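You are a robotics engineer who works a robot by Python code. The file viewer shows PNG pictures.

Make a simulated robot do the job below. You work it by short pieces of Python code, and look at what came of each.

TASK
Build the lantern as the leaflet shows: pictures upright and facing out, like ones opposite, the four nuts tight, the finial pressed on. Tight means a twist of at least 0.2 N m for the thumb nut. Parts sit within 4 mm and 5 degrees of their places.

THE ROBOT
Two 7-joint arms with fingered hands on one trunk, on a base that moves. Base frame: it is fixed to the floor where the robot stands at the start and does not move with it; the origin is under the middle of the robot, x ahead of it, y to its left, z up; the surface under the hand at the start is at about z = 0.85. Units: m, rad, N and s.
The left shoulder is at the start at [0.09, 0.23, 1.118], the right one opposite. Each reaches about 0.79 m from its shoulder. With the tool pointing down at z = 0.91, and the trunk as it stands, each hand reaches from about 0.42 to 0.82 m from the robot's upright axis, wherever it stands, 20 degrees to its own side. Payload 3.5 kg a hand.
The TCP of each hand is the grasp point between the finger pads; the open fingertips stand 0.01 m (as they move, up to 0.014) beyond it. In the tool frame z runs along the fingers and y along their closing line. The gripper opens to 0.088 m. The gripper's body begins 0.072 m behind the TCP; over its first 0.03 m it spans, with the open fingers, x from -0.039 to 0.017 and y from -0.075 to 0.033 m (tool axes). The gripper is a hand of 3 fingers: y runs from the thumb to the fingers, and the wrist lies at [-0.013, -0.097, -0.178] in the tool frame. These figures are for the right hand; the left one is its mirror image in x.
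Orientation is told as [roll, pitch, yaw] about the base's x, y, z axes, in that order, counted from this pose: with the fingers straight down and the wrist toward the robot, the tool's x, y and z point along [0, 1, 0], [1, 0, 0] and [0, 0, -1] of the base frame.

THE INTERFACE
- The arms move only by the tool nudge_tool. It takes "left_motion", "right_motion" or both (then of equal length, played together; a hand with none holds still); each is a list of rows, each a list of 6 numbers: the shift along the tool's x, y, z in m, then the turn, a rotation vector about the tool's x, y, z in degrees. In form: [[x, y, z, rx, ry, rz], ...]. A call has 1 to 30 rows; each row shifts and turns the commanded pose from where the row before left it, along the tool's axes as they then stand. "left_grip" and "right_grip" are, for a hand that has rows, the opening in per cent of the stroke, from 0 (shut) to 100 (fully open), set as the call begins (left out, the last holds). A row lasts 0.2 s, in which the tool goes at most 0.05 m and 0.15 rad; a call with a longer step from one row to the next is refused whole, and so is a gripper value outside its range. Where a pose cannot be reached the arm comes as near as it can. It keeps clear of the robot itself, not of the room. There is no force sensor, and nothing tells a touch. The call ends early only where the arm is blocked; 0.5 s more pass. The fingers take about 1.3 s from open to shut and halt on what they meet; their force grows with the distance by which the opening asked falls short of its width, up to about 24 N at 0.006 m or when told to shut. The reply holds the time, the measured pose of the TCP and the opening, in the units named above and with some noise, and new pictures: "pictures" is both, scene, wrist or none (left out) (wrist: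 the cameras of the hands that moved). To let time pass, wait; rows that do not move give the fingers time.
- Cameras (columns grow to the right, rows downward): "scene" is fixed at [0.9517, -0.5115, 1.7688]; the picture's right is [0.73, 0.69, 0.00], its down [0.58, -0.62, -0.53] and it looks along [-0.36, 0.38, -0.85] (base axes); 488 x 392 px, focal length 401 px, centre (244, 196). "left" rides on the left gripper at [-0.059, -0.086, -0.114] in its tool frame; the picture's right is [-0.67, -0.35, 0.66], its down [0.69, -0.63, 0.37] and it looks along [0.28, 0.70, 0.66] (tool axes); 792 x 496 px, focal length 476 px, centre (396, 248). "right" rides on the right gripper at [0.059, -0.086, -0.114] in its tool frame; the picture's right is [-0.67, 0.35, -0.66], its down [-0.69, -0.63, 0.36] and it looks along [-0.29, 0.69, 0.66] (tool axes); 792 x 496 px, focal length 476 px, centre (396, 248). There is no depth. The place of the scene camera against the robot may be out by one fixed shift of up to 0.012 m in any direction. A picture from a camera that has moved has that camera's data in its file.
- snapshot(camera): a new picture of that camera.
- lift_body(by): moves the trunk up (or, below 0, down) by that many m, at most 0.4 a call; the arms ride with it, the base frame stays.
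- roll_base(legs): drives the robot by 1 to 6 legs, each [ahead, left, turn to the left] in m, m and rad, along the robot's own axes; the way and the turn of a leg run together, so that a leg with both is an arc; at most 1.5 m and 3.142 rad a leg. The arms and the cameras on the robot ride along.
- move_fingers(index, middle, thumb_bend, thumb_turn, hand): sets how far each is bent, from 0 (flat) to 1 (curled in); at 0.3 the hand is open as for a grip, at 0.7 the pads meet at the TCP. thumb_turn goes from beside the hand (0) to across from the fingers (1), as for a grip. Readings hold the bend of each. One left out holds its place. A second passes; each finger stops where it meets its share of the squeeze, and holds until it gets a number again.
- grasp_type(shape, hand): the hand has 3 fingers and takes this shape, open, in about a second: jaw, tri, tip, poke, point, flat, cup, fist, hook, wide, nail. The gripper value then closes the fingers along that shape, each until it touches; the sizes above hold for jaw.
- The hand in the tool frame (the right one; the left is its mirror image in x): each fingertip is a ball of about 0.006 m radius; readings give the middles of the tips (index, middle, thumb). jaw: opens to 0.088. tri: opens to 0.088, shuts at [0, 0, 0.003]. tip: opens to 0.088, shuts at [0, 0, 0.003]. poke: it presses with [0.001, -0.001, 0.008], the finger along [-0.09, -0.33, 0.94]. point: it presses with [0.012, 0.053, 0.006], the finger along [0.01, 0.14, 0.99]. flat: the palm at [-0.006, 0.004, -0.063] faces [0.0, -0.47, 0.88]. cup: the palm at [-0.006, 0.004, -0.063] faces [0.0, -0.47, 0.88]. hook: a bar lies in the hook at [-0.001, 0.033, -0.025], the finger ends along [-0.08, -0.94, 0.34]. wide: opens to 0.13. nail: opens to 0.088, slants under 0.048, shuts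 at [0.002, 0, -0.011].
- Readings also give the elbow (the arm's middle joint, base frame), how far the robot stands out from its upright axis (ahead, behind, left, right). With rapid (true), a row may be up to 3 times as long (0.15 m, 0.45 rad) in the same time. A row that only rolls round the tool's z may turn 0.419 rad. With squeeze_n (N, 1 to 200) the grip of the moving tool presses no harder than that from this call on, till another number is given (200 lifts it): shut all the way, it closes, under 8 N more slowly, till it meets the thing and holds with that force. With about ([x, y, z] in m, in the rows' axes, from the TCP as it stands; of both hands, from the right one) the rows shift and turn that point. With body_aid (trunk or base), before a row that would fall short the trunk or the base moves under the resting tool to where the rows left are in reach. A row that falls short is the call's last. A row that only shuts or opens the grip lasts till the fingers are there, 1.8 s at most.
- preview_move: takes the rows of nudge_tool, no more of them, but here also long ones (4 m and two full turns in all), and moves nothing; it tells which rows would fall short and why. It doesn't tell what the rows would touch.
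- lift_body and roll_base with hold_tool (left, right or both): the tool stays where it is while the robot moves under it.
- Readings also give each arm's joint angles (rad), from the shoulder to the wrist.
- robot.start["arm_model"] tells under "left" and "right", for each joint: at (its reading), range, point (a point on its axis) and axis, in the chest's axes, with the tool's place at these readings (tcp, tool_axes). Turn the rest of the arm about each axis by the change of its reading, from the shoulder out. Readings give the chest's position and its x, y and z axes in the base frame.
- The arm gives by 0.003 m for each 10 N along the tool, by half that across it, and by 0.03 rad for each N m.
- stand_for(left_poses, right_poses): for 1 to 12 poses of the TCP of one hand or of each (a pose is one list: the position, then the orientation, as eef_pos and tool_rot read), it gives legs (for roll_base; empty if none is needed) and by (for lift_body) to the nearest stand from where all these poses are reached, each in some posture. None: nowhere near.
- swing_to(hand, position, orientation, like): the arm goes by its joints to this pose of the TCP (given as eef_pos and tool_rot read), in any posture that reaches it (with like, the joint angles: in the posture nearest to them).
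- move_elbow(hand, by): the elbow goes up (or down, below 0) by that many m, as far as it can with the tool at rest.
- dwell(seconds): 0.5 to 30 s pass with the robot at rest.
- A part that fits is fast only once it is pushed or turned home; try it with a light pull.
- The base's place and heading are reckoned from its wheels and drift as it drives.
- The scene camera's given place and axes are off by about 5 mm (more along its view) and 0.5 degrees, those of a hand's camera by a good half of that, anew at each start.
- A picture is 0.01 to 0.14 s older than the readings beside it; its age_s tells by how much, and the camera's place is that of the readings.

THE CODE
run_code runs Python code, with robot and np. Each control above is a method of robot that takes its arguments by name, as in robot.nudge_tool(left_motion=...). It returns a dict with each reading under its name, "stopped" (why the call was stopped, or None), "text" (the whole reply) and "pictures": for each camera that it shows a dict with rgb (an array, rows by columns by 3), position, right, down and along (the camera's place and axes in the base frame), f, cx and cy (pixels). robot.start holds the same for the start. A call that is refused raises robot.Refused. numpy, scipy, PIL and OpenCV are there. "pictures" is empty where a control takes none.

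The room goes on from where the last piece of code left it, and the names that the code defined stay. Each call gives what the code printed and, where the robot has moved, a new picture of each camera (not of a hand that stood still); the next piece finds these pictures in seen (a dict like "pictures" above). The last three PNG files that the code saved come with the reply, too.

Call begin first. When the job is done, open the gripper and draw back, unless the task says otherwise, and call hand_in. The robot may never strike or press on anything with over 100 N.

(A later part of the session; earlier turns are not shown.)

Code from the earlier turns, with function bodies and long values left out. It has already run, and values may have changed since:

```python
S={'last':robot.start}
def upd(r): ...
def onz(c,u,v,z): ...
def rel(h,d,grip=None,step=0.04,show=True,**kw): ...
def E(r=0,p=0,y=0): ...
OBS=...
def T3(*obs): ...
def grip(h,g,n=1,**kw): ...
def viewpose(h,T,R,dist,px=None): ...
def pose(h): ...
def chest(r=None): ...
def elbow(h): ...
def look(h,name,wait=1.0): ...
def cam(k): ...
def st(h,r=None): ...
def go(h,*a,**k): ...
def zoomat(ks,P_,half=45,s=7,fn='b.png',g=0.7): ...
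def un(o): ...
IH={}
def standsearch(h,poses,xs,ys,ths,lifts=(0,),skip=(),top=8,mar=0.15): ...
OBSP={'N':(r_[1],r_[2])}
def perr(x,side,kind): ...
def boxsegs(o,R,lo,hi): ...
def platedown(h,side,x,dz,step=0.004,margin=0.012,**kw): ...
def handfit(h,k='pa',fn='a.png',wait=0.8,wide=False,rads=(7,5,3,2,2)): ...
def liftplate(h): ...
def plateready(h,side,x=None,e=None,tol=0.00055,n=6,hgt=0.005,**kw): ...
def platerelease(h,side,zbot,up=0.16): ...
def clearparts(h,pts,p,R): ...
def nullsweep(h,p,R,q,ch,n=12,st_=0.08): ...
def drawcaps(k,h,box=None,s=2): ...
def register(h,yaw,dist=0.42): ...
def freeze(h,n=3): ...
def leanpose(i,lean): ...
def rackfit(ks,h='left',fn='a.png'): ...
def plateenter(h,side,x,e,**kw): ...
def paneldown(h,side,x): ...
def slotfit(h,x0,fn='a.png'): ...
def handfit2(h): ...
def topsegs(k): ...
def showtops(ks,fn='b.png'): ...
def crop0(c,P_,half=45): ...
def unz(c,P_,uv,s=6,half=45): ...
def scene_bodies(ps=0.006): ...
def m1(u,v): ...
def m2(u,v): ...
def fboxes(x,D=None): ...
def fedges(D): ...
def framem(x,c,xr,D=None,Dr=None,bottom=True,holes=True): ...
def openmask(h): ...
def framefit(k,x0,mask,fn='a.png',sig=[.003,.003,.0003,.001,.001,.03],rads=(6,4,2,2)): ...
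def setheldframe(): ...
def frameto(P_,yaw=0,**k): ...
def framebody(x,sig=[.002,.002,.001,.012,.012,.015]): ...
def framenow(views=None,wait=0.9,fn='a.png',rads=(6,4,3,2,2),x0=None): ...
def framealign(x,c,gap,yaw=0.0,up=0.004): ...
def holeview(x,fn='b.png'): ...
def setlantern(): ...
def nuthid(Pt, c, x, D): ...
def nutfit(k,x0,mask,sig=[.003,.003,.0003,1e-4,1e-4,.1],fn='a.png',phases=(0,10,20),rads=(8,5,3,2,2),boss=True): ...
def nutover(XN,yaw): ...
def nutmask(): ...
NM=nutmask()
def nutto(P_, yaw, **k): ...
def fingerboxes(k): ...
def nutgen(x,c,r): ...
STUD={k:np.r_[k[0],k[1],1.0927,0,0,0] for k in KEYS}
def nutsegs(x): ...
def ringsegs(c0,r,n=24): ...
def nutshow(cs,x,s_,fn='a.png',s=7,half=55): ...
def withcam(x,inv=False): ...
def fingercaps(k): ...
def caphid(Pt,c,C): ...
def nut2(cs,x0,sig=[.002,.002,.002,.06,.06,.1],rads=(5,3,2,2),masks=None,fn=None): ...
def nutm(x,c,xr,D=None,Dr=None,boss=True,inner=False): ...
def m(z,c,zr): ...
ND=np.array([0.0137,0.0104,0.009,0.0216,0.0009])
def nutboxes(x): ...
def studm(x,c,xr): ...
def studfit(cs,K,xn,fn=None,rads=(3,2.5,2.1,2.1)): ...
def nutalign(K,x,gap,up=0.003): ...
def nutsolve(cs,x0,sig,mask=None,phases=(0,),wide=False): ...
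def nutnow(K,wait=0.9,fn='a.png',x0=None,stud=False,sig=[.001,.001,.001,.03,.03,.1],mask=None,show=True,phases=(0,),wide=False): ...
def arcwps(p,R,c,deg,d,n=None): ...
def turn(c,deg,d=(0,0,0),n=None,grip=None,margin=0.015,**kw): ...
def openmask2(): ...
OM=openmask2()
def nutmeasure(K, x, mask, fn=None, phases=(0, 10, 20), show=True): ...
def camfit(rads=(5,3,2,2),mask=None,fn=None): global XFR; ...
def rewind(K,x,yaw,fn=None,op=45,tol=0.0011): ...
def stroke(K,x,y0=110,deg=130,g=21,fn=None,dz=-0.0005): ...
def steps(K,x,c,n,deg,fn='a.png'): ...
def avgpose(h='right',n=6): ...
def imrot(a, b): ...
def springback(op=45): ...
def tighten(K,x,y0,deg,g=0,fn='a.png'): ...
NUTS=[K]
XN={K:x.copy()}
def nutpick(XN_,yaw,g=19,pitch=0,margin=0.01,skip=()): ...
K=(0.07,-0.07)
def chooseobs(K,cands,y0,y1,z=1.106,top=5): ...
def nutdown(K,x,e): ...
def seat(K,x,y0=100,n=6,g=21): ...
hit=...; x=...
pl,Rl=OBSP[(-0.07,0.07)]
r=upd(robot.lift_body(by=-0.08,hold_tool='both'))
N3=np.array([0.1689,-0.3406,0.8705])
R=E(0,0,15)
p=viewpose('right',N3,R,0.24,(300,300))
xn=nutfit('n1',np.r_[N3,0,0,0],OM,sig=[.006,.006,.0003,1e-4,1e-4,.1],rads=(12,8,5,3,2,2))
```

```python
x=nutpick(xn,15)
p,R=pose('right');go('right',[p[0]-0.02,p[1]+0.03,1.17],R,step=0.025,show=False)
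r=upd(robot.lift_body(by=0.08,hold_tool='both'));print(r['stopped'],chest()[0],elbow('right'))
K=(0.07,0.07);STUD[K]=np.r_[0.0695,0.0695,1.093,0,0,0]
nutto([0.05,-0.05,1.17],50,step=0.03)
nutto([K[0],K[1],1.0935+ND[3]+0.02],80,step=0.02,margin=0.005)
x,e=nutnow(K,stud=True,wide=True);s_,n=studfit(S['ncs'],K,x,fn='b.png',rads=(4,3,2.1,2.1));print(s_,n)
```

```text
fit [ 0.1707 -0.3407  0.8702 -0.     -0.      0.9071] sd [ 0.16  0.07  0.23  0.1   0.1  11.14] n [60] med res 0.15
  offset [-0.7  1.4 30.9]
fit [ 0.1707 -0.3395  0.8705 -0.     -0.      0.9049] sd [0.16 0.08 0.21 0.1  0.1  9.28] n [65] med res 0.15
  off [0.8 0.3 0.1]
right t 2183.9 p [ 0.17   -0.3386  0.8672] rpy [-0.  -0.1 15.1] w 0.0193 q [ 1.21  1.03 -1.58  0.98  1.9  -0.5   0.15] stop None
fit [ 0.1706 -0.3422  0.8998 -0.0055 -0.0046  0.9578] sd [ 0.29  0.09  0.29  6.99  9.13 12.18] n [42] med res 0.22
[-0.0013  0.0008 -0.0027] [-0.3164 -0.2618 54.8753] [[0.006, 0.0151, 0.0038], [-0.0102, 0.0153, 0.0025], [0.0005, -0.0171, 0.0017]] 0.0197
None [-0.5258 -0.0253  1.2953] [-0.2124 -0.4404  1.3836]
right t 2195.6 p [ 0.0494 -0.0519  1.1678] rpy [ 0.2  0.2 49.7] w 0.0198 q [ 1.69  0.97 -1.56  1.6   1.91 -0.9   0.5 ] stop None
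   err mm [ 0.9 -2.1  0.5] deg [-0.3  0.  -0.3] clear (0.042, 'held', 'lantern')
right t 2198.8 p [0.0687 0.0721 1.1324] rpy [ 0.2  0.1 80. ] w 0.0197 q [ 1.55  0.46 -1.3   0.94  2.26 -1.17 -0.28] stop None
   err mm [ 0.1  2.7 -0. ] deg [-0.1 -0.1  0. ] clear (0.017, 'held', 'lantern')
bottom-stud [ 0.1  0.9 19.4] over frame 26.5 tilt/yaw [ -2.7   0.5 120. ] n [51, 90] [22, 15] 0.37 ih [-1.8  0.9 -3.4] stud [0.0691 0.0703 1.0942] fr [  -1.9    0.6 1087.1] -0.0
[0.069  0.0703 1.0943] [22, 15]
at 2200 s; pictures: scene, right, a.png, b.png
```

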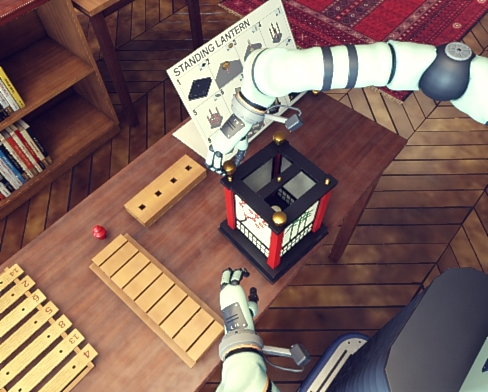

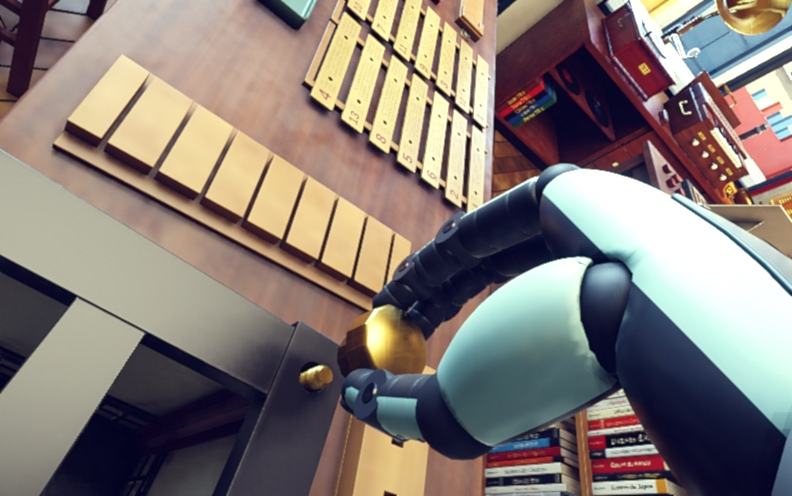

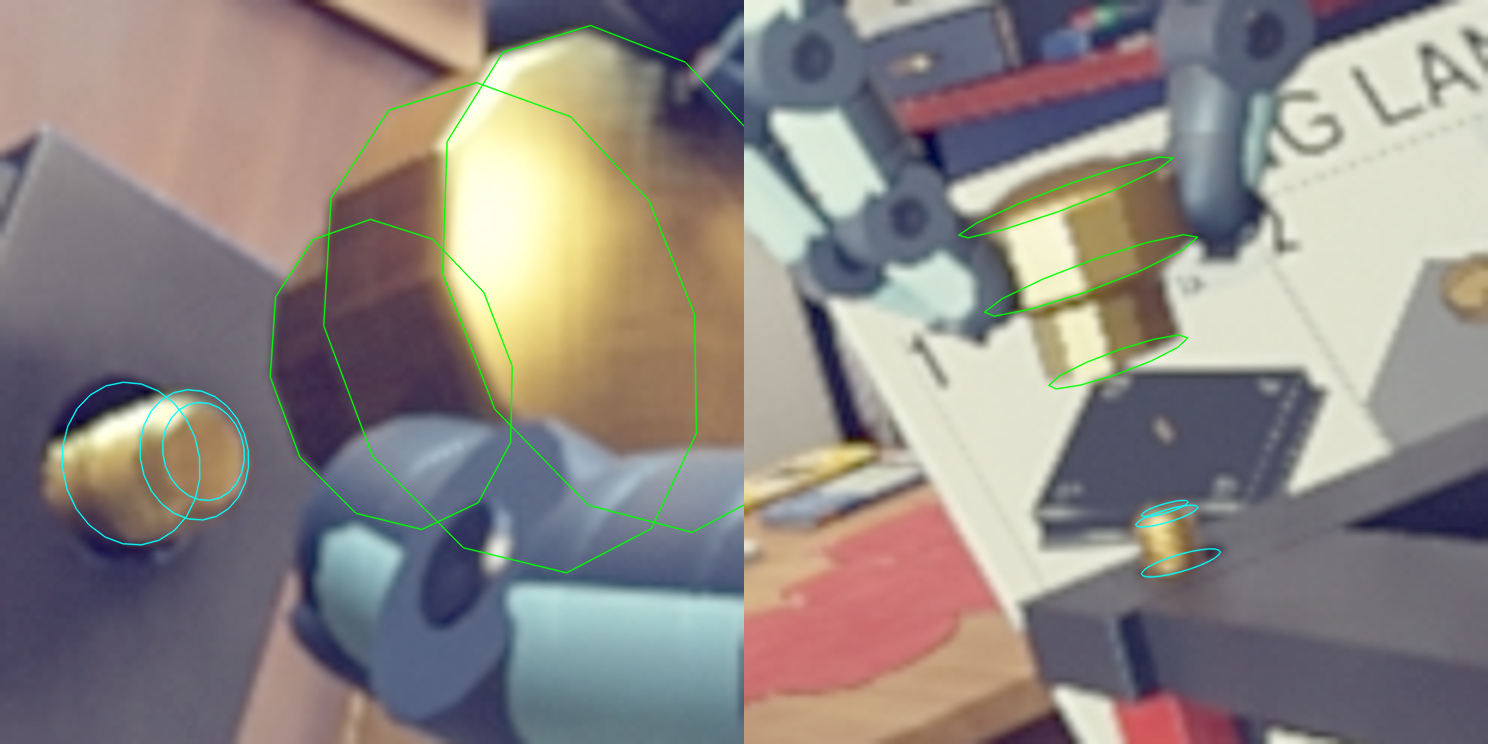

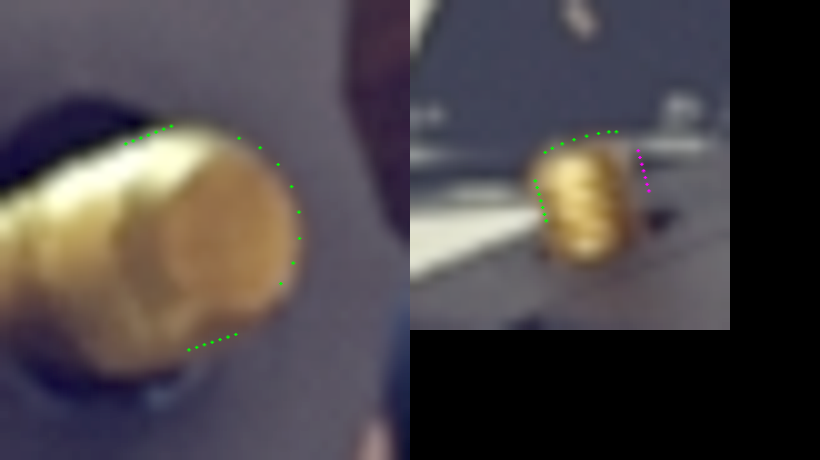

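```python
STUD[K][:3]=[0.0695,0.0709,1.0934]
nutalign(K,x,0.012);x,e=nutnow(K,wide=True,fn='c.png')
nutalign(K,x,0.0035);x,e=nutnow(K,wide=True,fn=None)
x,e=nutdown(K,x,e)
```

```text
bottom-stud [-1.7 -1.4 11.9] over frame 18.2 tilt/yaw [  0.2   0.6 120.4] n [47, 87] None 0.4 ih [-1.8  1.1 -3.3] stud [0.0695 0.0709 1.0934] fr [  -1.9    0.5 1087.1] 0.1
bottom-stud [1.5 0.6 3.4] over frame 9.7 tilt/yaw [  0.6   0.2 120.5] n [48, 88] None 0.31 ih [-1.8  1.  -3.2] stud [0.0695 0.0709 1.0934] fr [  -1.9    0.6 1087.1] -0.2
bottom-stud [0.1 0.3 1.3] over frame 7.6 tilt/yaw [  0.7   0.2 120.1] n [52, 87] None 0.3 ih [-1.8  0.9 -3.3] stud [0.0695 0.0709 1.0934] fr [  -1.8    0.6 1087.1] 0.0
right t 2208.5 p [0.0686 0.0706 1.1092] rpy [ 0.5 -2.3 80.1] w 0.0202 q [ 1.5   0.47 -1.3   0.96  2.26 -1.09 -0.35] stop None
   moved mm [ 0.5  0.3 -5.2]
bottom-stud [-0.4 -1.2 -1.8] over frame 4.5 tilt/yaw [ -0.9   1.3 120.1] n [50, 83] None 0.32 ih [-1.9  0.9 -3.3] stud [0.0695 0.0709 1.0934] fr [  -1.9    0.4 1087.1] -0.0
in-hand z change 0.025746970181831242
at 2209 s; pictures: scene, right, c.png, b.png, a.png
```

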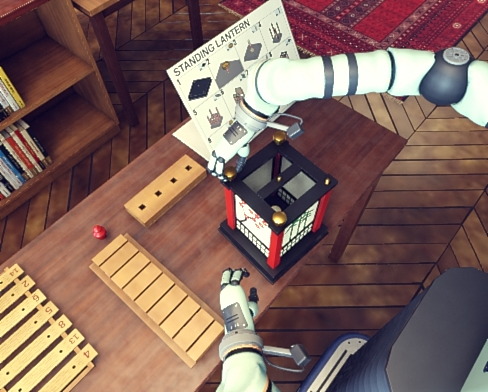

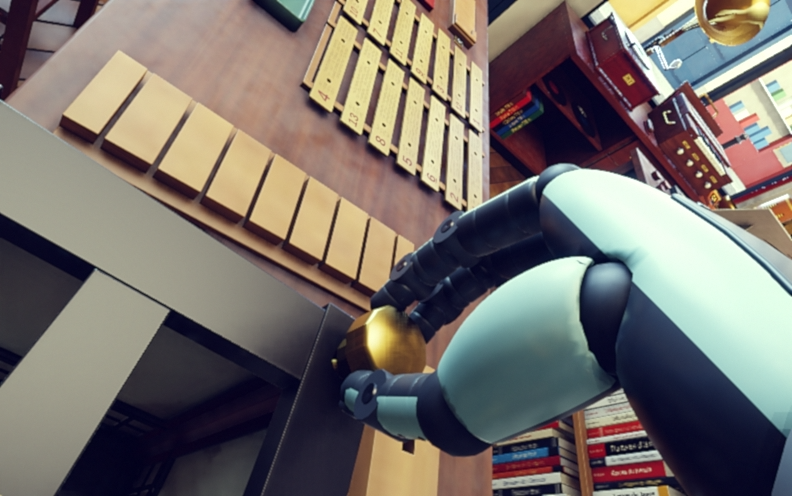

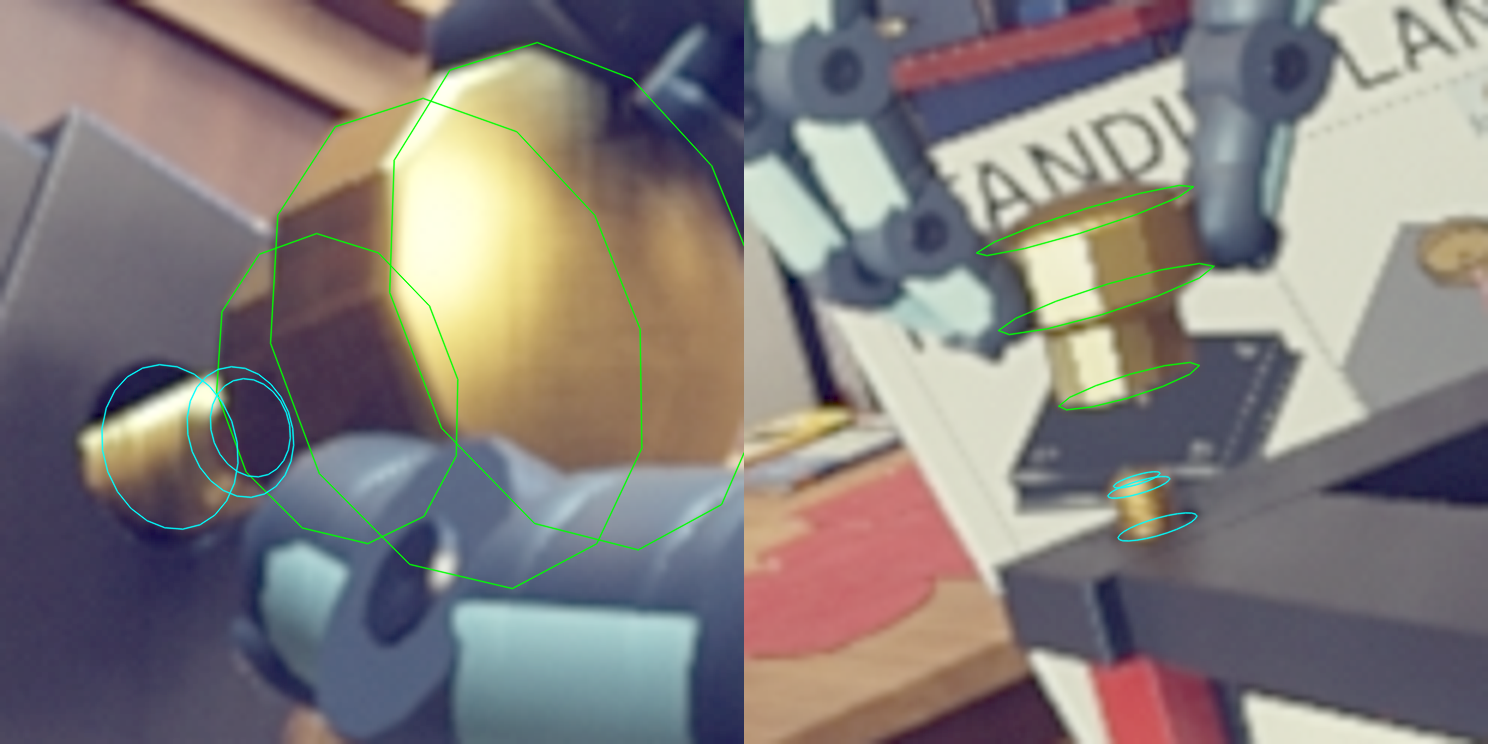

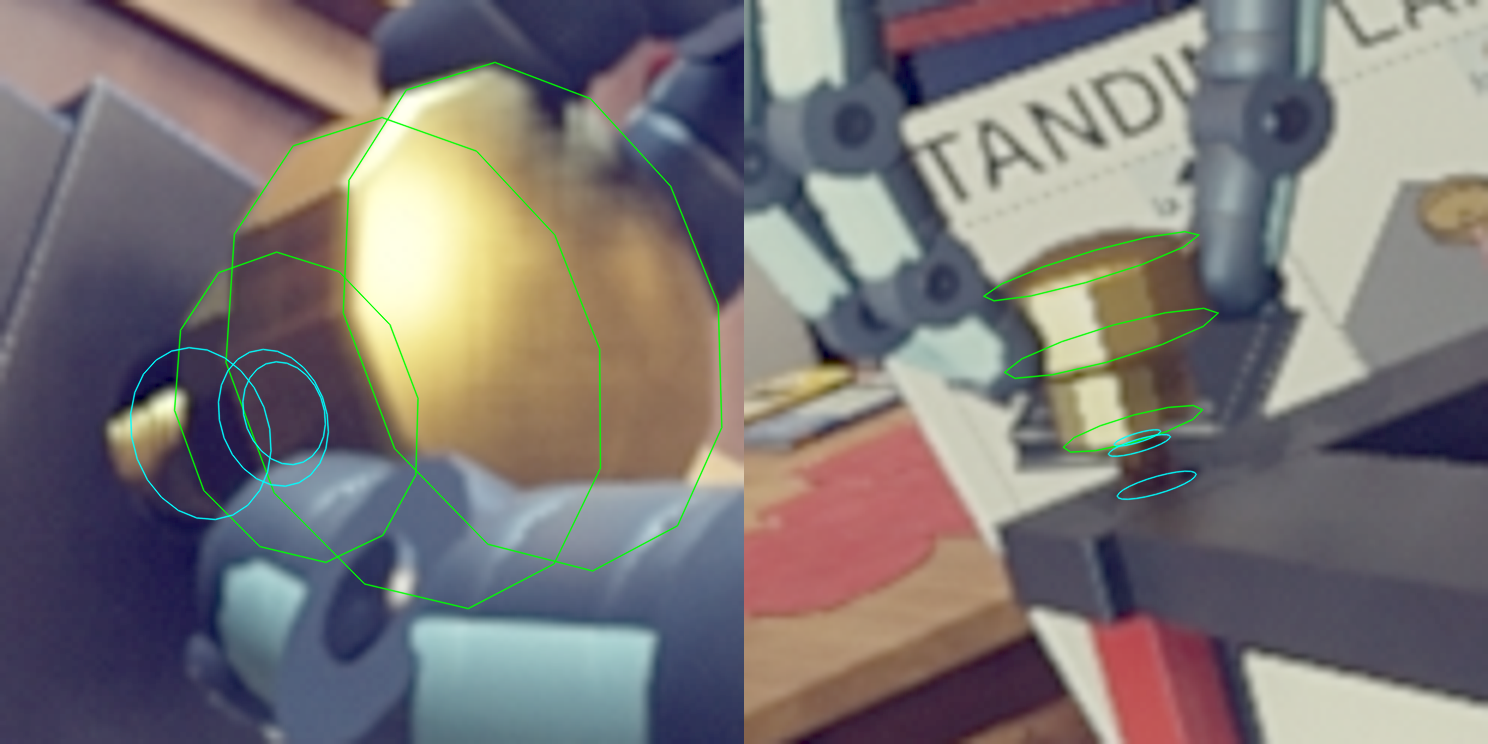

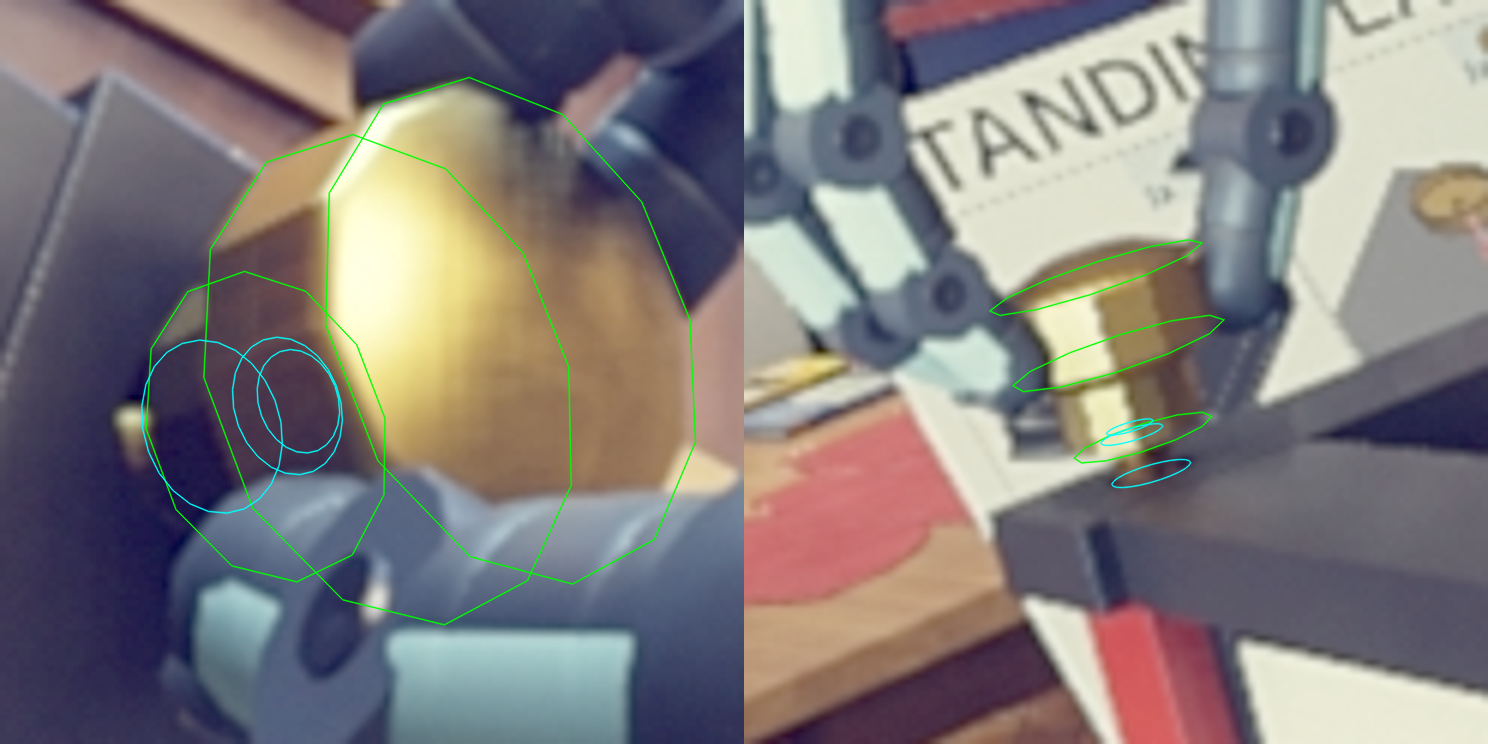

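```python
turn(withcam(x,True)[:3],-110,[0,0,-0.0008]);grip('right',30,n=2);grip('right',45,n=2)
x,e=nutmeasure(K,x,OM,fn='b.png')
assert np.linalg.norm(x[3:5])<0.05 and np.linalg.norm(e[:2])<0.003
for i in range(5):
    x,slip,gap=stroke(K,x,y0=92,deg=130,fn='a.png')
    if gap<0.0004: break
print(elbow('right'),chest()[0])
```

```text
turned; pos err [-1.5  0.8  1.3] rot err [-0.09  0.19  0.15] yaw -29.9 (0.096, 'wrist', 'lantern') w 0.0203
right t 2215.4 p [0.0703 0.0726 1.1103] rpy [  0.2  -2.4 -29.8] w 0.0245 q [ 1.96  0.13 -2.02  0.96  2.05 -1.48  2.29] stop None
right t 2216.4 p [0.0703 0.0726 1.1103] rpy [  0.2  -2.4 -29.8] w 0.0383 q [ 1.96  0.13 -2.02  0.96  2.05 -1.48  2.29] stop None
bottom-stud [ 0.4 -0.4 -2. ] over frame 4.3 tilt/yaw [ -0.4  -0.1 131.1] n [69, 78] None 0.29 ih [-2.  -0.2 -3.3] stud [0.0695 0.0709 1.0934] fr [  -2.2    0.7 1087.1] -0.2
  centred [ 0.6  0.5 -1.1] tries 1
  turned; pos err [-1.6  0.4  0.6] rot err [-0.01  0.08 -0.02] yaw -38.1 (0.1, 'wrist', 'lantern') w 0.0214
bottom-stud [ 0.  -0.3 -2. ] over frame 4.3 tilt/yaw [-0.4 -0.3  4.4] n [61, 66] None 0.29 ih [-3.3 -0.  -3.4] stud [0.0695 0.0709 1.0934] fr [  -2.2    0.6 1087.1] -0.2
== stroke: slip mod 30 3.3  dz 0.00  gap 4.29 cam [-0.1  0.1 -0.3 -0.8  0.8  0.3 -0.  -0.8  0.8  1.7  2.1 -0.3]
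  centred [-0.6  0.2 -0.8] tries 1
  turned; pos err [-0.3 -1.1  1.5] rot err [-0.08 -0.01  0.21] yaw -38.0 (0.1, 'wrist', 'lantern') w 0.019
bottom-stud [ 0.3 -1.1 -2.4] over frame 3.9 tilt/yaw [-0.4 -0.1 31.8] n [58, 75] None 0.22 ih [-4.4 -0.8 -2.7] stud [0.0695 0.0709 1.0934] fr [  -1.8    0.2 1087.1] 0.2
== stroke: slip mod 30 7.4  dz -0.40  gap 3.89 cam [-0.4 -0.2 -0.6 -0.4  0.7 -0.4 -0.3 -0.5  0.6  0.8  1.7 -0. ]
  centred [-0.5  0.1 -0.2] tries 1
  turned; pos err [-0.1 -2.2  0.9] rot err [ 0.34 -0.12  0.27] yaw -38.2 (0.101, 'wrist', 'lantern') w 0.0189
bottom-stud [-0.4 -1.6 -2.7] over frame 3.6 tilt/yaw [-0.1 -0.2 27.5] n [61, 62] None 0.23 ih [-3.2 -1.  -2.8] stud [0.0695 0.0709 1.0934] fr [  -1.5    0.2 1087.1] 0.2
== stroke: slip mod 30 5.7  dz -0.33  gap 3.56 cam [-0.3  0.3 -0.6 -0.4  1.3  0.2 -0.2 -0.5  0.8  0.4  1.7 -0.3]
  centred [-0.6  0.7 -0.1] tries 2
  turned; pos err [-0.4  0.8  0.4] rot err [-0.03  0.24  0.04] yaw -38.2 (0.099, 'wrist', 'lantern') w 0.0199
bottom-stud [-1.7 -1.3 -2.7] over frame 3.6 tilt/yaw [-0.2 -0.4 22.8] n [52, 61] None 0.22 ih [-3.2  0.  -3.1] stud [0.0695 0.0709 1.0934] fr [  -0.8   -0.2 1087.1] 0.4
== stroke: slip mod 30 5.3  dz 0.00  gap 3.56 cam [-0.3  0.3 -0.   0.3  0.6 -0.4 -0.1 -0.3  1.  -0.1  2.5 -0.2]
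  centred [-0.4 -0.2  0.2] tries 2
  turned; pos err [1.1 0.1 0.3] rot err [-0.27  0.21  0.16] yaw -37.8 (0.1, 'wrist', 'lantern') w 0.0204
bottom-stud [-1.  -1.9 -3.5] over frame 2.8 tilt/yaw [ 0.  -0.4 20.8] n [63, 66] None 0.26 ih [-4.6 -0.5 -2.2] stud [0.0695 0.0709 1.0934] fr [  -1.8    0.2 1087.1] -0.0
== stroke: slip mod 30 8.0  dz -0.75  gap 2.81 cam [-0.3 -0.3 -0.7 -0.3  1.5 -0.1 -0.2 -0.5  0.5  0.2  1.7 -0.2]
[-0.1826 -0.0991  1.3644] [-0.5223 -0.0235  1.2772]
at 2292 s; pictures: scene, right, b.png, a.png
```

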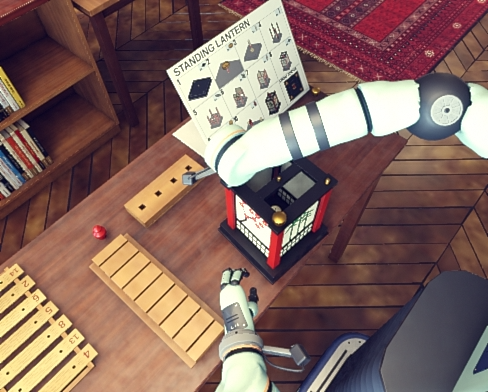

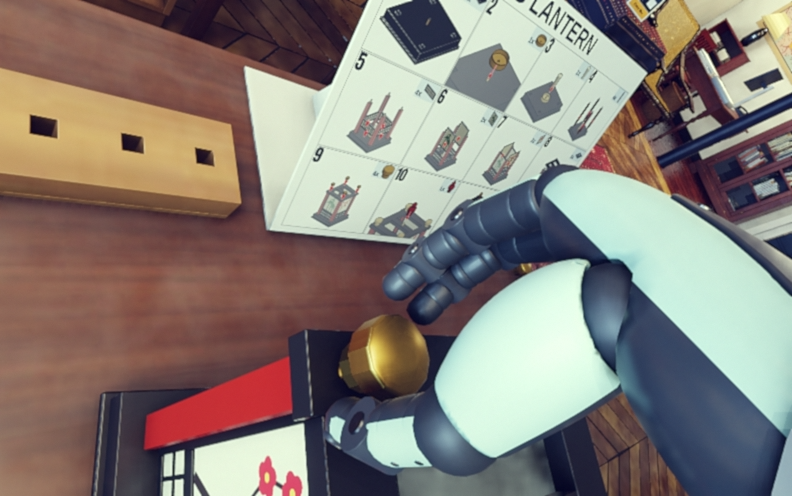

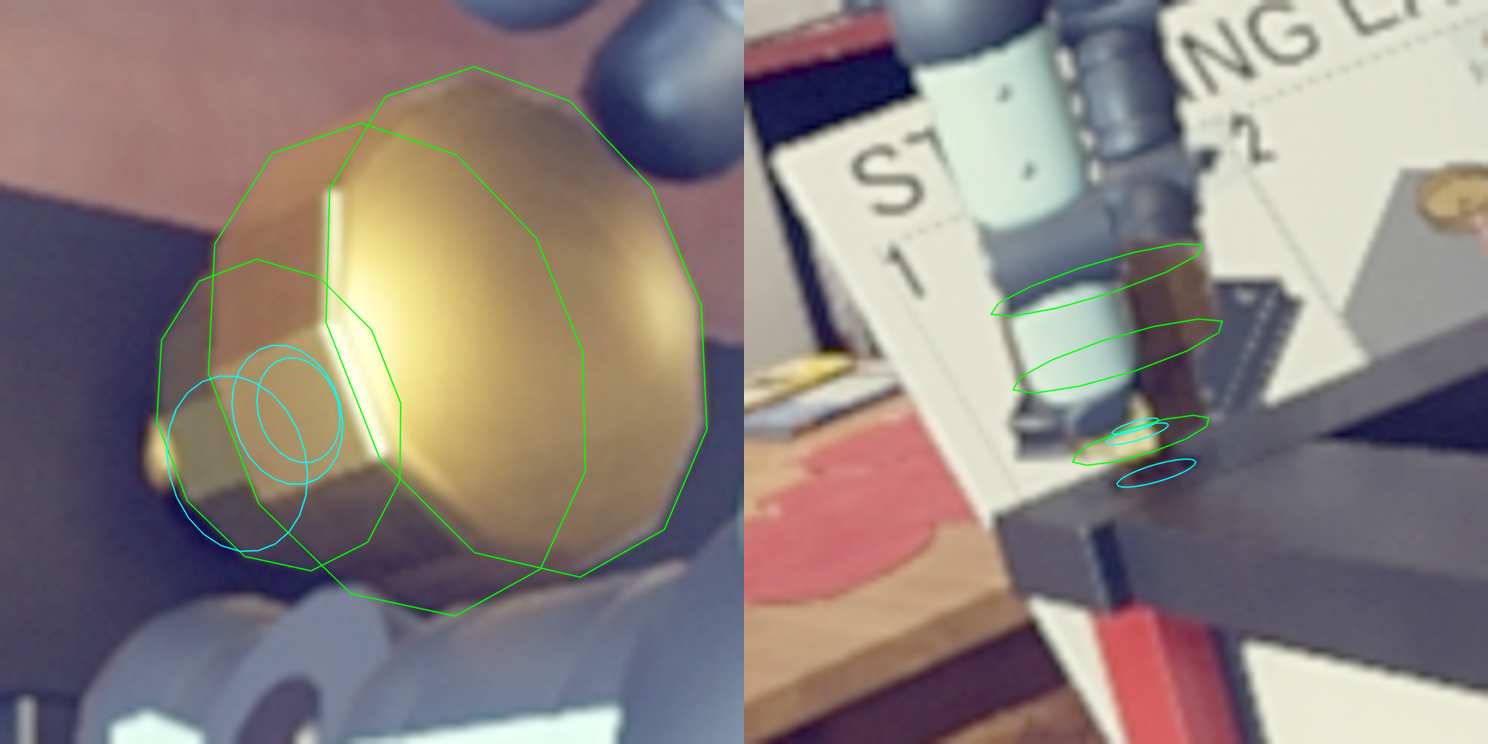

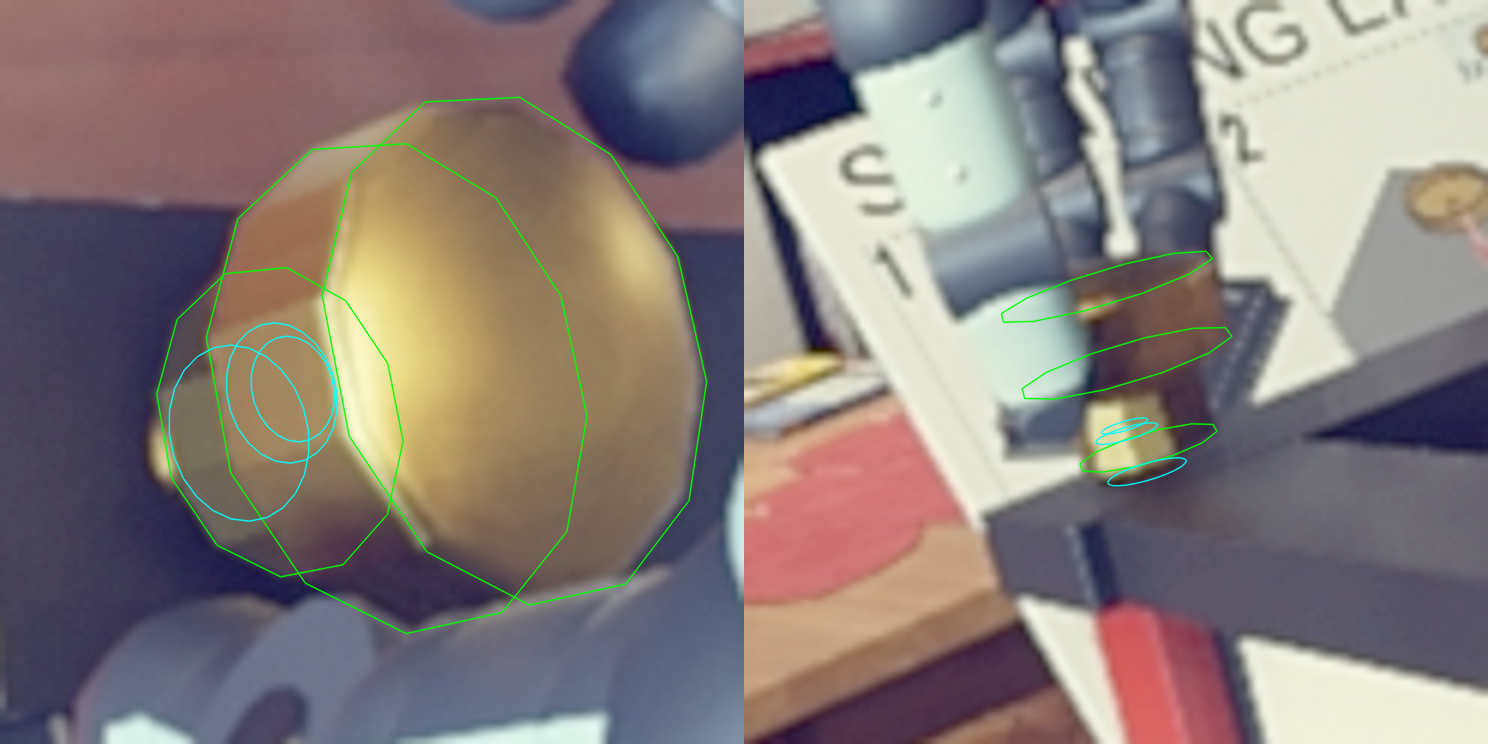

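```python
for i in range(5):
    x,slip,gap=stroke(K,x,y0=92,deg=130,fn='a.png')
    if gap<0.0005: break
x,hit=seat(K,x,y0=92)
if not hit: x,hit=seat(K,x,y0=92)
```

```text
centred [ 0.1 -0.5  0.1] tries 2
  turned; pos err [-1.3 -0.2  0.2] rot err [ 0.06  0.17 -0.07] yaw -38.4 (0.099, 'wrist', 'lantern') w 0.021
bottom-stud [-0.2 -2.  -4.3] over frame 2.0 tilt/yaw [-0.2 -0.2 10.6] n [75, 73] None 0.28 ih [-1.8  0.2 -2.6] stud [0.0695 0.0709 1.0934] fr [  -1.8    0.2 1087.1] 0.0
== stroke: slip mod 30 -0.3  dz -0.82  gap 1.98 cam [-0.4 -0.2 -0.6 -0.7  1.6  0.3 -0.2 -0.5  0.5  0.1  1.6 -0.1]
  centred [-0.4  0.4 -0.8] tries 1
  turned; pos err [-0.3 -1.5 -0.9] rot err [-0.17  0.06 -0.02] yaw -38.2 (0.098, 'wrist', 'lantern') w 0.0208
bottom-stud [ 0.1 -1.8 -4.9] over frame 1.4 tilt/yaw [-0.1 -0.1  3.3] n [70, 70] None 0.26 ih [-1.4 -0.9 -3.5] stud [0.0695 0.0709 1.0934] fr [  -1.9    0.4 1087.1] 0.1
== stroke: slip mod 30 2.8  dz -0.57  gap 1.42 cam [-0.3  0.2  0.1 -0.2  1.1  0.1 -0.1 -0.5  0.5  0.2  1.8 -0.2]
  centred [-0.8  0.4  0.3] tries 2
  turned; pos err [-0.9  0.6  1.1] rot err [-0.05  0.12  0.21] yaw -38.0 (0.098, 'wrist', 'lantern') w 0.0209
bottom-stud [-0.7 -2.2 -4.9] over frame 1.4 tilt/yaw [ 0.  -0.3 27.7] n [69, 68] None 0.23 ih [-2.6 -0.6 -1.7] stud [0.0695 0.0709 1.0934] fr [  -1.6    0.  1087.1] -0.1
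== stroke: slip mod 30 4.4  dz -0.05  gap 1.37 cam [ 0.1 -0.  -0.2 -1.   0.8  0.4 -0.3 -0.6  0.6  0.4  1.6 -0.2]
  centred [-0.5 -0.5 -0.6] tries 2
  turned; pos err [ 0.3 -0.9  0.3] rot err [ 0.07  0.46 -0.07] yaw -38.0 (0.099, 'wrist', 'lantern') w 0.0209
bottom-stud [-0.4 -2.2 -5.5] over frame 0.8 tilt/yaw [ 0.2 -0.2 24.2] n [73, 63] None 0.23 ih [-2.5 -0.5 -2.6] stud [0.0695 0.0709 1.0934] fr [  -1.7    0.1 1087.1] -0.0
== stroke: slip mod 30 6.5  dz -0.61  gap 0.76 cam [-0.9  0.1 -0.6 -0.4  2.  -0.4 -0.2 -0.5  0.6  0.3  1.8 -0.3]
  centred [-0.8 -0.5 -0. ] tries 2
  turned; pos err [ 1.9 -0.8  0.1] rot err [ 0.17 -0.06  0.1 ] yaw -38.1 (0.097, 'wrist', 'lantern') w 0.0208
bottom-stud [ 0.2 -1.9 -6. ] over frame 0.3 tilt/yaw [ 0.2 -0.3 19.4] n [59, 61] None 0.26 ih [-3.8 -3.2 -3. ] stud [0.0695 0.0709 1.0934] fr [  -2.     0.1 1087.1] 0.2
== stroke: slip mod 30 5.2  dz -0.46  gap 0.30 cam [-0.6  0.2  0.2  0.3  1.5  0.2 -0.  -0.3  0.5 -0.3  2.1 -0.4]
  centred [-1.  -0.1  0.7] tries 2
  turned; pos err [ 0.1 -0.9  0.7] rot err [-0.16 -0.31  0.18] yaw 72.4 (0.099, 'wrist', 'lantern') w 0.0219
   lag 0.2 ph 29.8 ih [-3.5  1.3 -1.6]
  turned; pos err [ 0.8 -0.   0.2] rot err [ 0.09 -0.07 -0.57] yaw 51.9 (0.101, 'wrist', 'lantern') w 0.0218
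   lag 2.3 ph 12.1 ih [-3.3  1.1 -1.6]
  turned; pos err [-0.2 -0.8 -0.1] rot err [-0.27  0.1  -0.17] yaw 31.9 (0.099, 'wrist', 'lantern') w 0.021
   lag -0.9 ph 21.2 ih [-4.3  1.3 -0.8]
  turned; pos err [ 0.2  1.  -1.2] rot err [0.22 0.05 0.  ] yaw 12.2 (0.099, 'wrist', 'lantern') w 0.0216
   lag 8.5 ph 9.7 ih [-5.2  0.6 -2.1]
  turned; pos err [0.3 1.1 0.8] rot err [ 0.16 -0.08 -0.06] yaw -7.9 (0.099, 'wrist', 'lantern') w 0.0217
   lag 3.4 ph 23.1 ih [-6.   1.2 -1.6]
  turned; pos err [-0.3  0.1 -0.1] rot err [ 0.02 -0.21  0.06] yaw -27.8 (0.1, 'wrist', 'lantern') w 0.021
   lag 2.5 ph 5.5 ih [-5.6  1.2 -2. ]
bottom-stud [ 0.6 -1.5 -6.2] over frame 0.1 tilt/yaw [-0.3 -0.1 36.7] n [74, 80] None 0.26 ih [-2.6  0.8 -2.2] stud [0.0695 0.0709 1.0934] fr [  -1.8    0.1 1087.1] -0.2
== turned 104 still free
  centred [ 0.7 -0.8  0.3] tries 3
  turned; pos err [-1.7 -0.4  0. ] rot err [-0.13 -0.2   0.52] yaw 72.1 (0.098, 'wrist', 'lantern') w 0.0214
   lag 11.3 ph 29.8 ih [-2.5  1.2 -2.1]
bottom-stud [ 0.2 -1.6 -6.7] over frame -0.4 tilt/yaw [ 0.5  0.8 28.3] n [65, 112] None 0.34 ih [-2.4  0.9 -2.4] stud [0.0695 0.0709 1.0934] fr [  -2.     0.5 1087.1] -0.0
== turned 9 seated
at 2409 s; pictures: scene, right, a.png
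```

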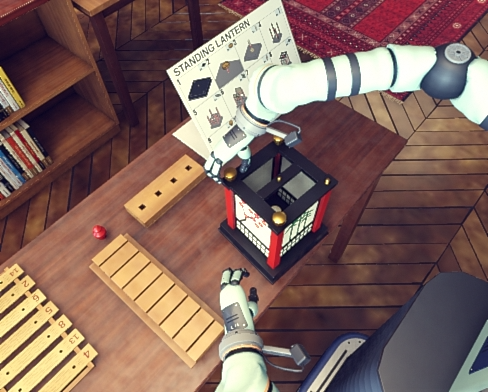

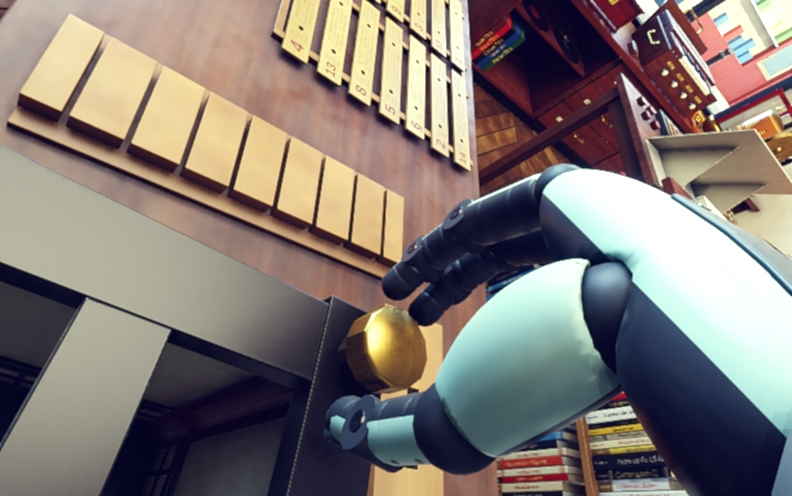

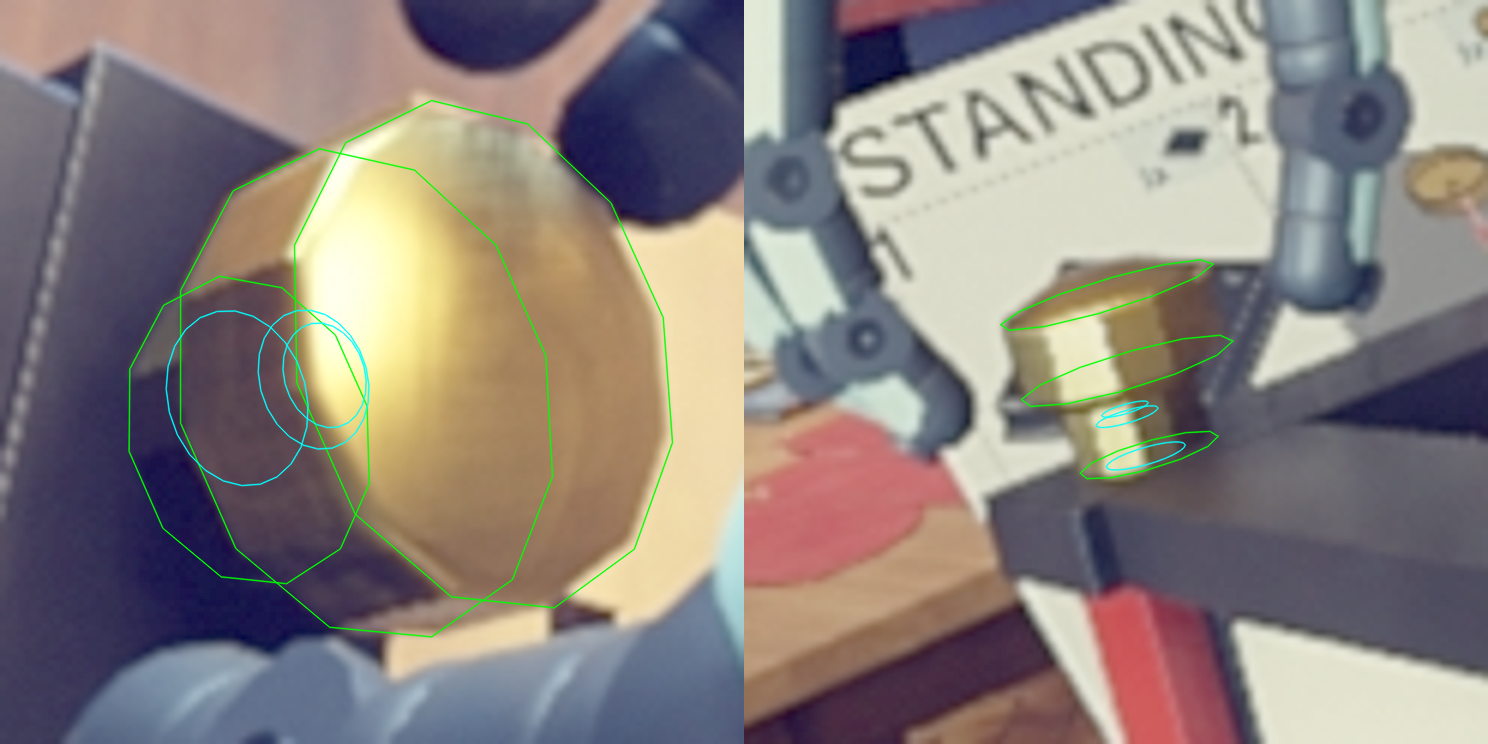

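```python
XN[K]=x.copy();NUTS.append(K);setlantern()
rel('right',[0,0,0.055],step=0.01,show=False)
go('right',[0.05,-0.2,1.17],E(0,0,30),show=False)
go('right',[0.14,-0.36,1.0],E(0,-10,-25),show=False);look('right','q1');st('right')
go('right',[0.10,-0.47,0.98],E(0,-15,10),show=False);look('right','q2');st('right')
N4=np.array([0.263,-0.447,0.865]);zoomat(['q1','q2'],N4,half=70,s=5.5)
for k in ('q1','q2'): print(crop0(cam(k),N4,70))
```

```text
right t 2417.2 p [ 0.1362 -0.3602  1.0005] rpy [ -0.2  -9.9 -25. ] w 0.0389 q [ 1.32  1.14 -1.73  1.43  0.98 -1.    1.96] stop None
right t 2420.2 p [ 0.1008 -0.4707  0.981 ] rpy [  0.  -15.    9.6] w 0.0389 q [ 1.09  1.4  -1.72  1.27  0.39  0.05  1.43] stop None
[262 214]
[248 191]
at 2420 s; pictures: scene, right, b.png
```

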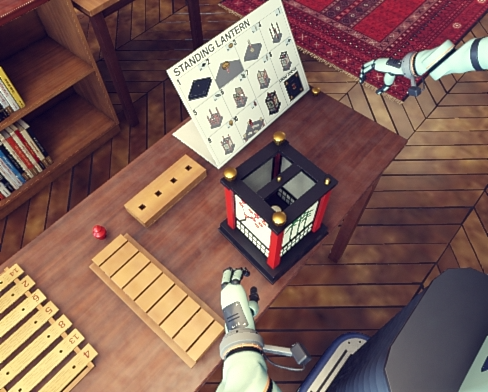

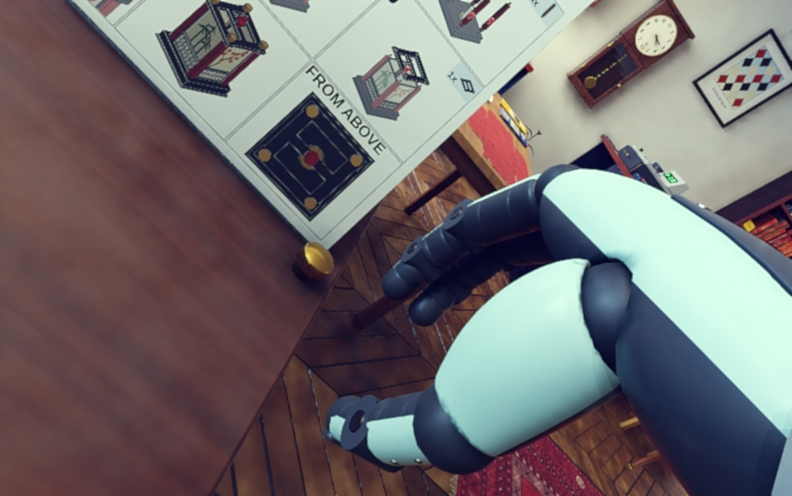

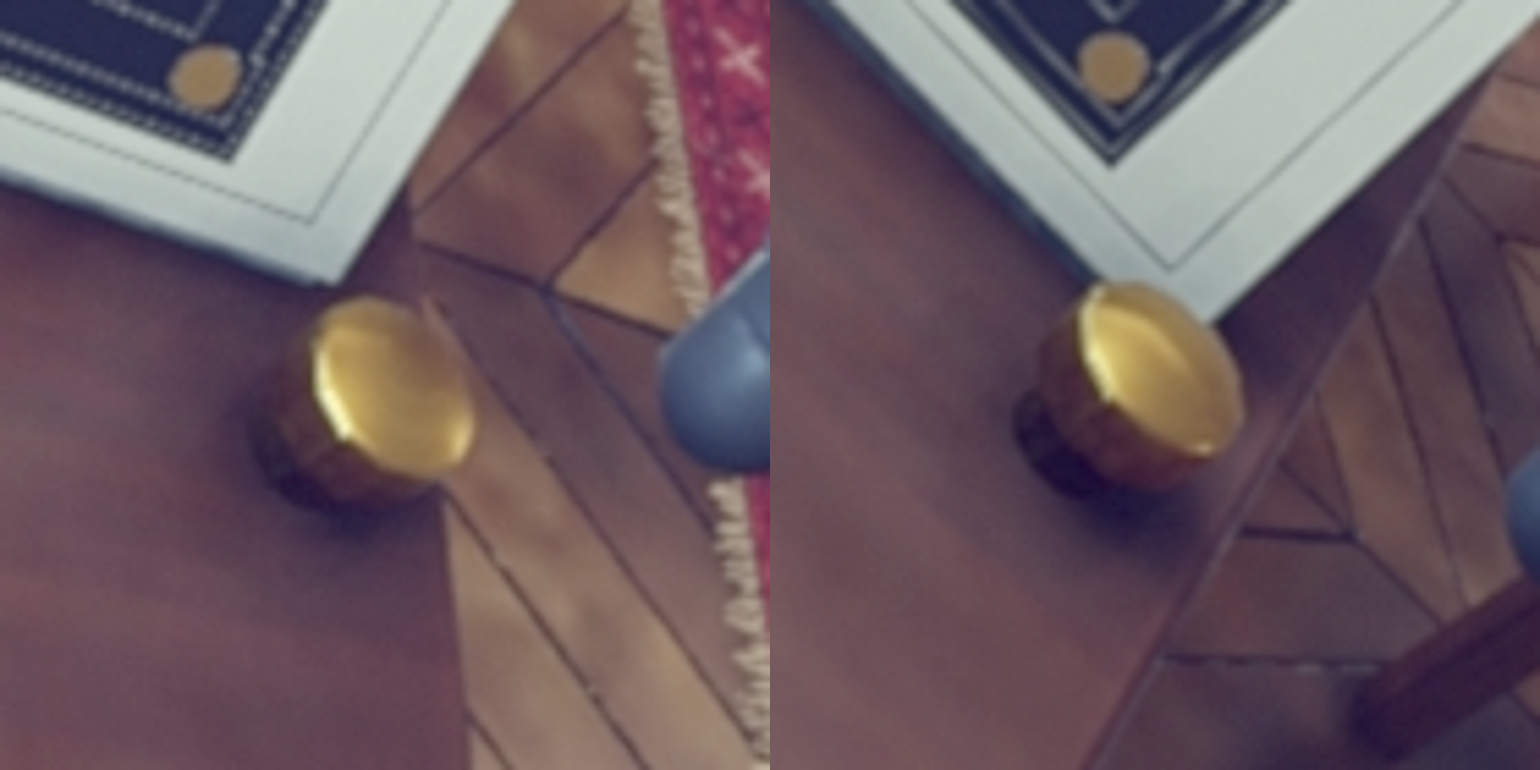

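```python
def z1(u,v): return ('q1',262+(u+.5)/5.5-.5,214+(v+.5)/5.5-.5)
def z2(u,v): return ('q2',248+(u-770+.5)/5.5-.5,191+(v+.5)/5.5-.5)
n4=T3(z1(394,386),z2(1161,368))
xn=nutfit(['q1','q2'],np.r_[n4[:2],0.8705,0,0,0],[None,None],sig=[.003,.003,.0005,1e-4,1e-4,.1],rads=(5,3,2,2))
print('leaflet corner',onz(cam('q1'),*z1(333,287)[1:],0.851),'edge',onz(cam('q1'),*z1(0,178)[1:],0.851),onz(cam('q2'),*z2(810,0)[1:],0.851))
print('leaflet pts');T3(z1(205,78),z2(1112,68));T3(z1(311,222),z2(1172,269));T3(z1(231,161),z2(1112,167))
print('table end',onz(cam('q1'),*z1(470,750)[1:],0.85),onz(cam('q1'),*z1(412,220)[1:],0.85),onz(cam('q2'),*z2(1090,770)[1:],0.85),onz(cam('q2'),*z2(1490,85)[1:],0.85))
L=OBS['leaflet'];print(L[np.argsort(np.linalg.norm(L-xn[:3],axis=1))[:8]])
for yaw in (55,75,97):
    print(yaw);standsearch('right',[(np.r_[xn[:2],0.95],E(0,0,yaw)),(np.r_[xn[:2],0.868],E(0,0,yaw))],[-0.42,-0.38,-0.35],[-0.35,-0.25,-0.15,-0.05],[7,-10,25],lifts=(0.05,0.12),top=4)
```

```text
[ 0.261  -0.4453  0.8684] [[-0.0, 0.0], [0.0, -0.0]]
fit [ 0.2607 -0.4451  0.87   -0.     -0.      0.4276] sd [ 0.13  0.08  0.13  0.1   0.1  10.6 ] n [82, 94] med res 0.26
leaflet corner [ 0.2881 -0.4482  0.851 ] edge [ 0.2817 -0.3941  0.851 ] [ 0.2805 -0.3776  0.851 ]
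leaflet pts
[ 0.2937 -0.4105  0.8722] [[0.1, -0.1], [-0.1, 0.0]]
[ 0.289  -0.437   0.8608] [[0.3, -0.2], [-0.3, 0.1]]
[ 0.2898 -0.4209  0.864 ] [[0.1, -0.1], [-0.2, 0.0]]
table end [ 0.2233 -0.4733  0.85  ] [ 0.3079 -0.4637  0.85  ] [ 0.2206 -0.4756  0.85  ] [ 0.4283 -0.4525  0.85  ]
[[ 0.2859 -0.4363  0.85  ]
 [ 0.2877 -0.451   0.85  ]
 [ 0.2942 -0.4355  0.8638]
 [ 0.2961 -0.4502  0.8638]
 [ 0.284  -0.4216  0.85  ]
 [ 0.2924 -0.4208  0.8638]
 [ 0.3026 -0.4348  0.8776]
 [ 0.3044 -0.4495  0.8776]]
55
(0.57, -0.42, -0.35, 7, 0.05, np.float64(0.67), 0.034, array([ 1.35,  0.77, -1.21,  0.97,  2.03, -0.95, -0.27]))
(0.57, -0.42, -0.25, 7, 0.05, np.float64(0.6), 0.034, array([ 1.28,  0.94, -1.18,  0.96,  2.21, -1.01, -0.49]))
(0.57, -0.42, -0.15, 7, 0.05, np.float64(0.41), 0.034, array([ 1.23,  1.  , -1.14,  0.75,  2.44, -1.17, -0.75]))
(0.57, -0.38, -0.35, 7, 0.05, np.float64(0.83), 0.034, array([ 1.35,  0.92, -1.32,  1.27,  1.93, -0.83, -0.09]))
75
(0.57, -0.38, -0.35, 7, 0.05, np.float64(0.55), 0.034, array([ 1.31,  0.81, -1.17,  1.04,  2.25, -1.12, -0.6 ]))
(0.57, -0.35, -0.35, 7, 0.05, np.float64(0.58), 0.034, array([ 1.3 ,  0.92, -1.24,  1.26,  2.2 , -1.01, -0.52]))
(0.57, -0.35, -0.35, 7, 0.12, np.float64(0.58), 0.034, array([ 1.16,  0.7 , -1.24,  0.92,  2.26, -0.99, -0.77]))
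(0.57, -0.35, -0.25, 7, 0.05, np.float64(0.4), 0.034, array([ 1.23,  1.09, -1.22,  1.23,  2.39, -1.1 , -0.74]))
97
(np.float64(0.5), -0.35, -0.35, 7, 0.05, np.float64(0.33), 0.034, array([ 1.32,  0.78, -1.16,  0.98,  2.45, -1.4 , -0.89]))
(np.float64(0.48), -0.38, -0.35, 7, 0.05, np.float64(0.31), 0.034, array([ 1.37,  0.63, -1.1 ,  0.65,  2.49, -1.55, -0.98]))
(np.float64(0.36), -0.35, -0.25, 7, 0.05, np.float64(0.19), 0.034, array([ 1.26,  0.94, -1.16,  0.95,  2.6 , -1.51, -1.04]))
(np.float64(0.34), -0.38, -0.25, 7, 0.05, np.float64(0.17), 0.034, array([ 1.33,  0.78, -1.12,  0.61,  2.62, -1.67, -1.1 ]))
at 2420 s; pictures: a.png
```

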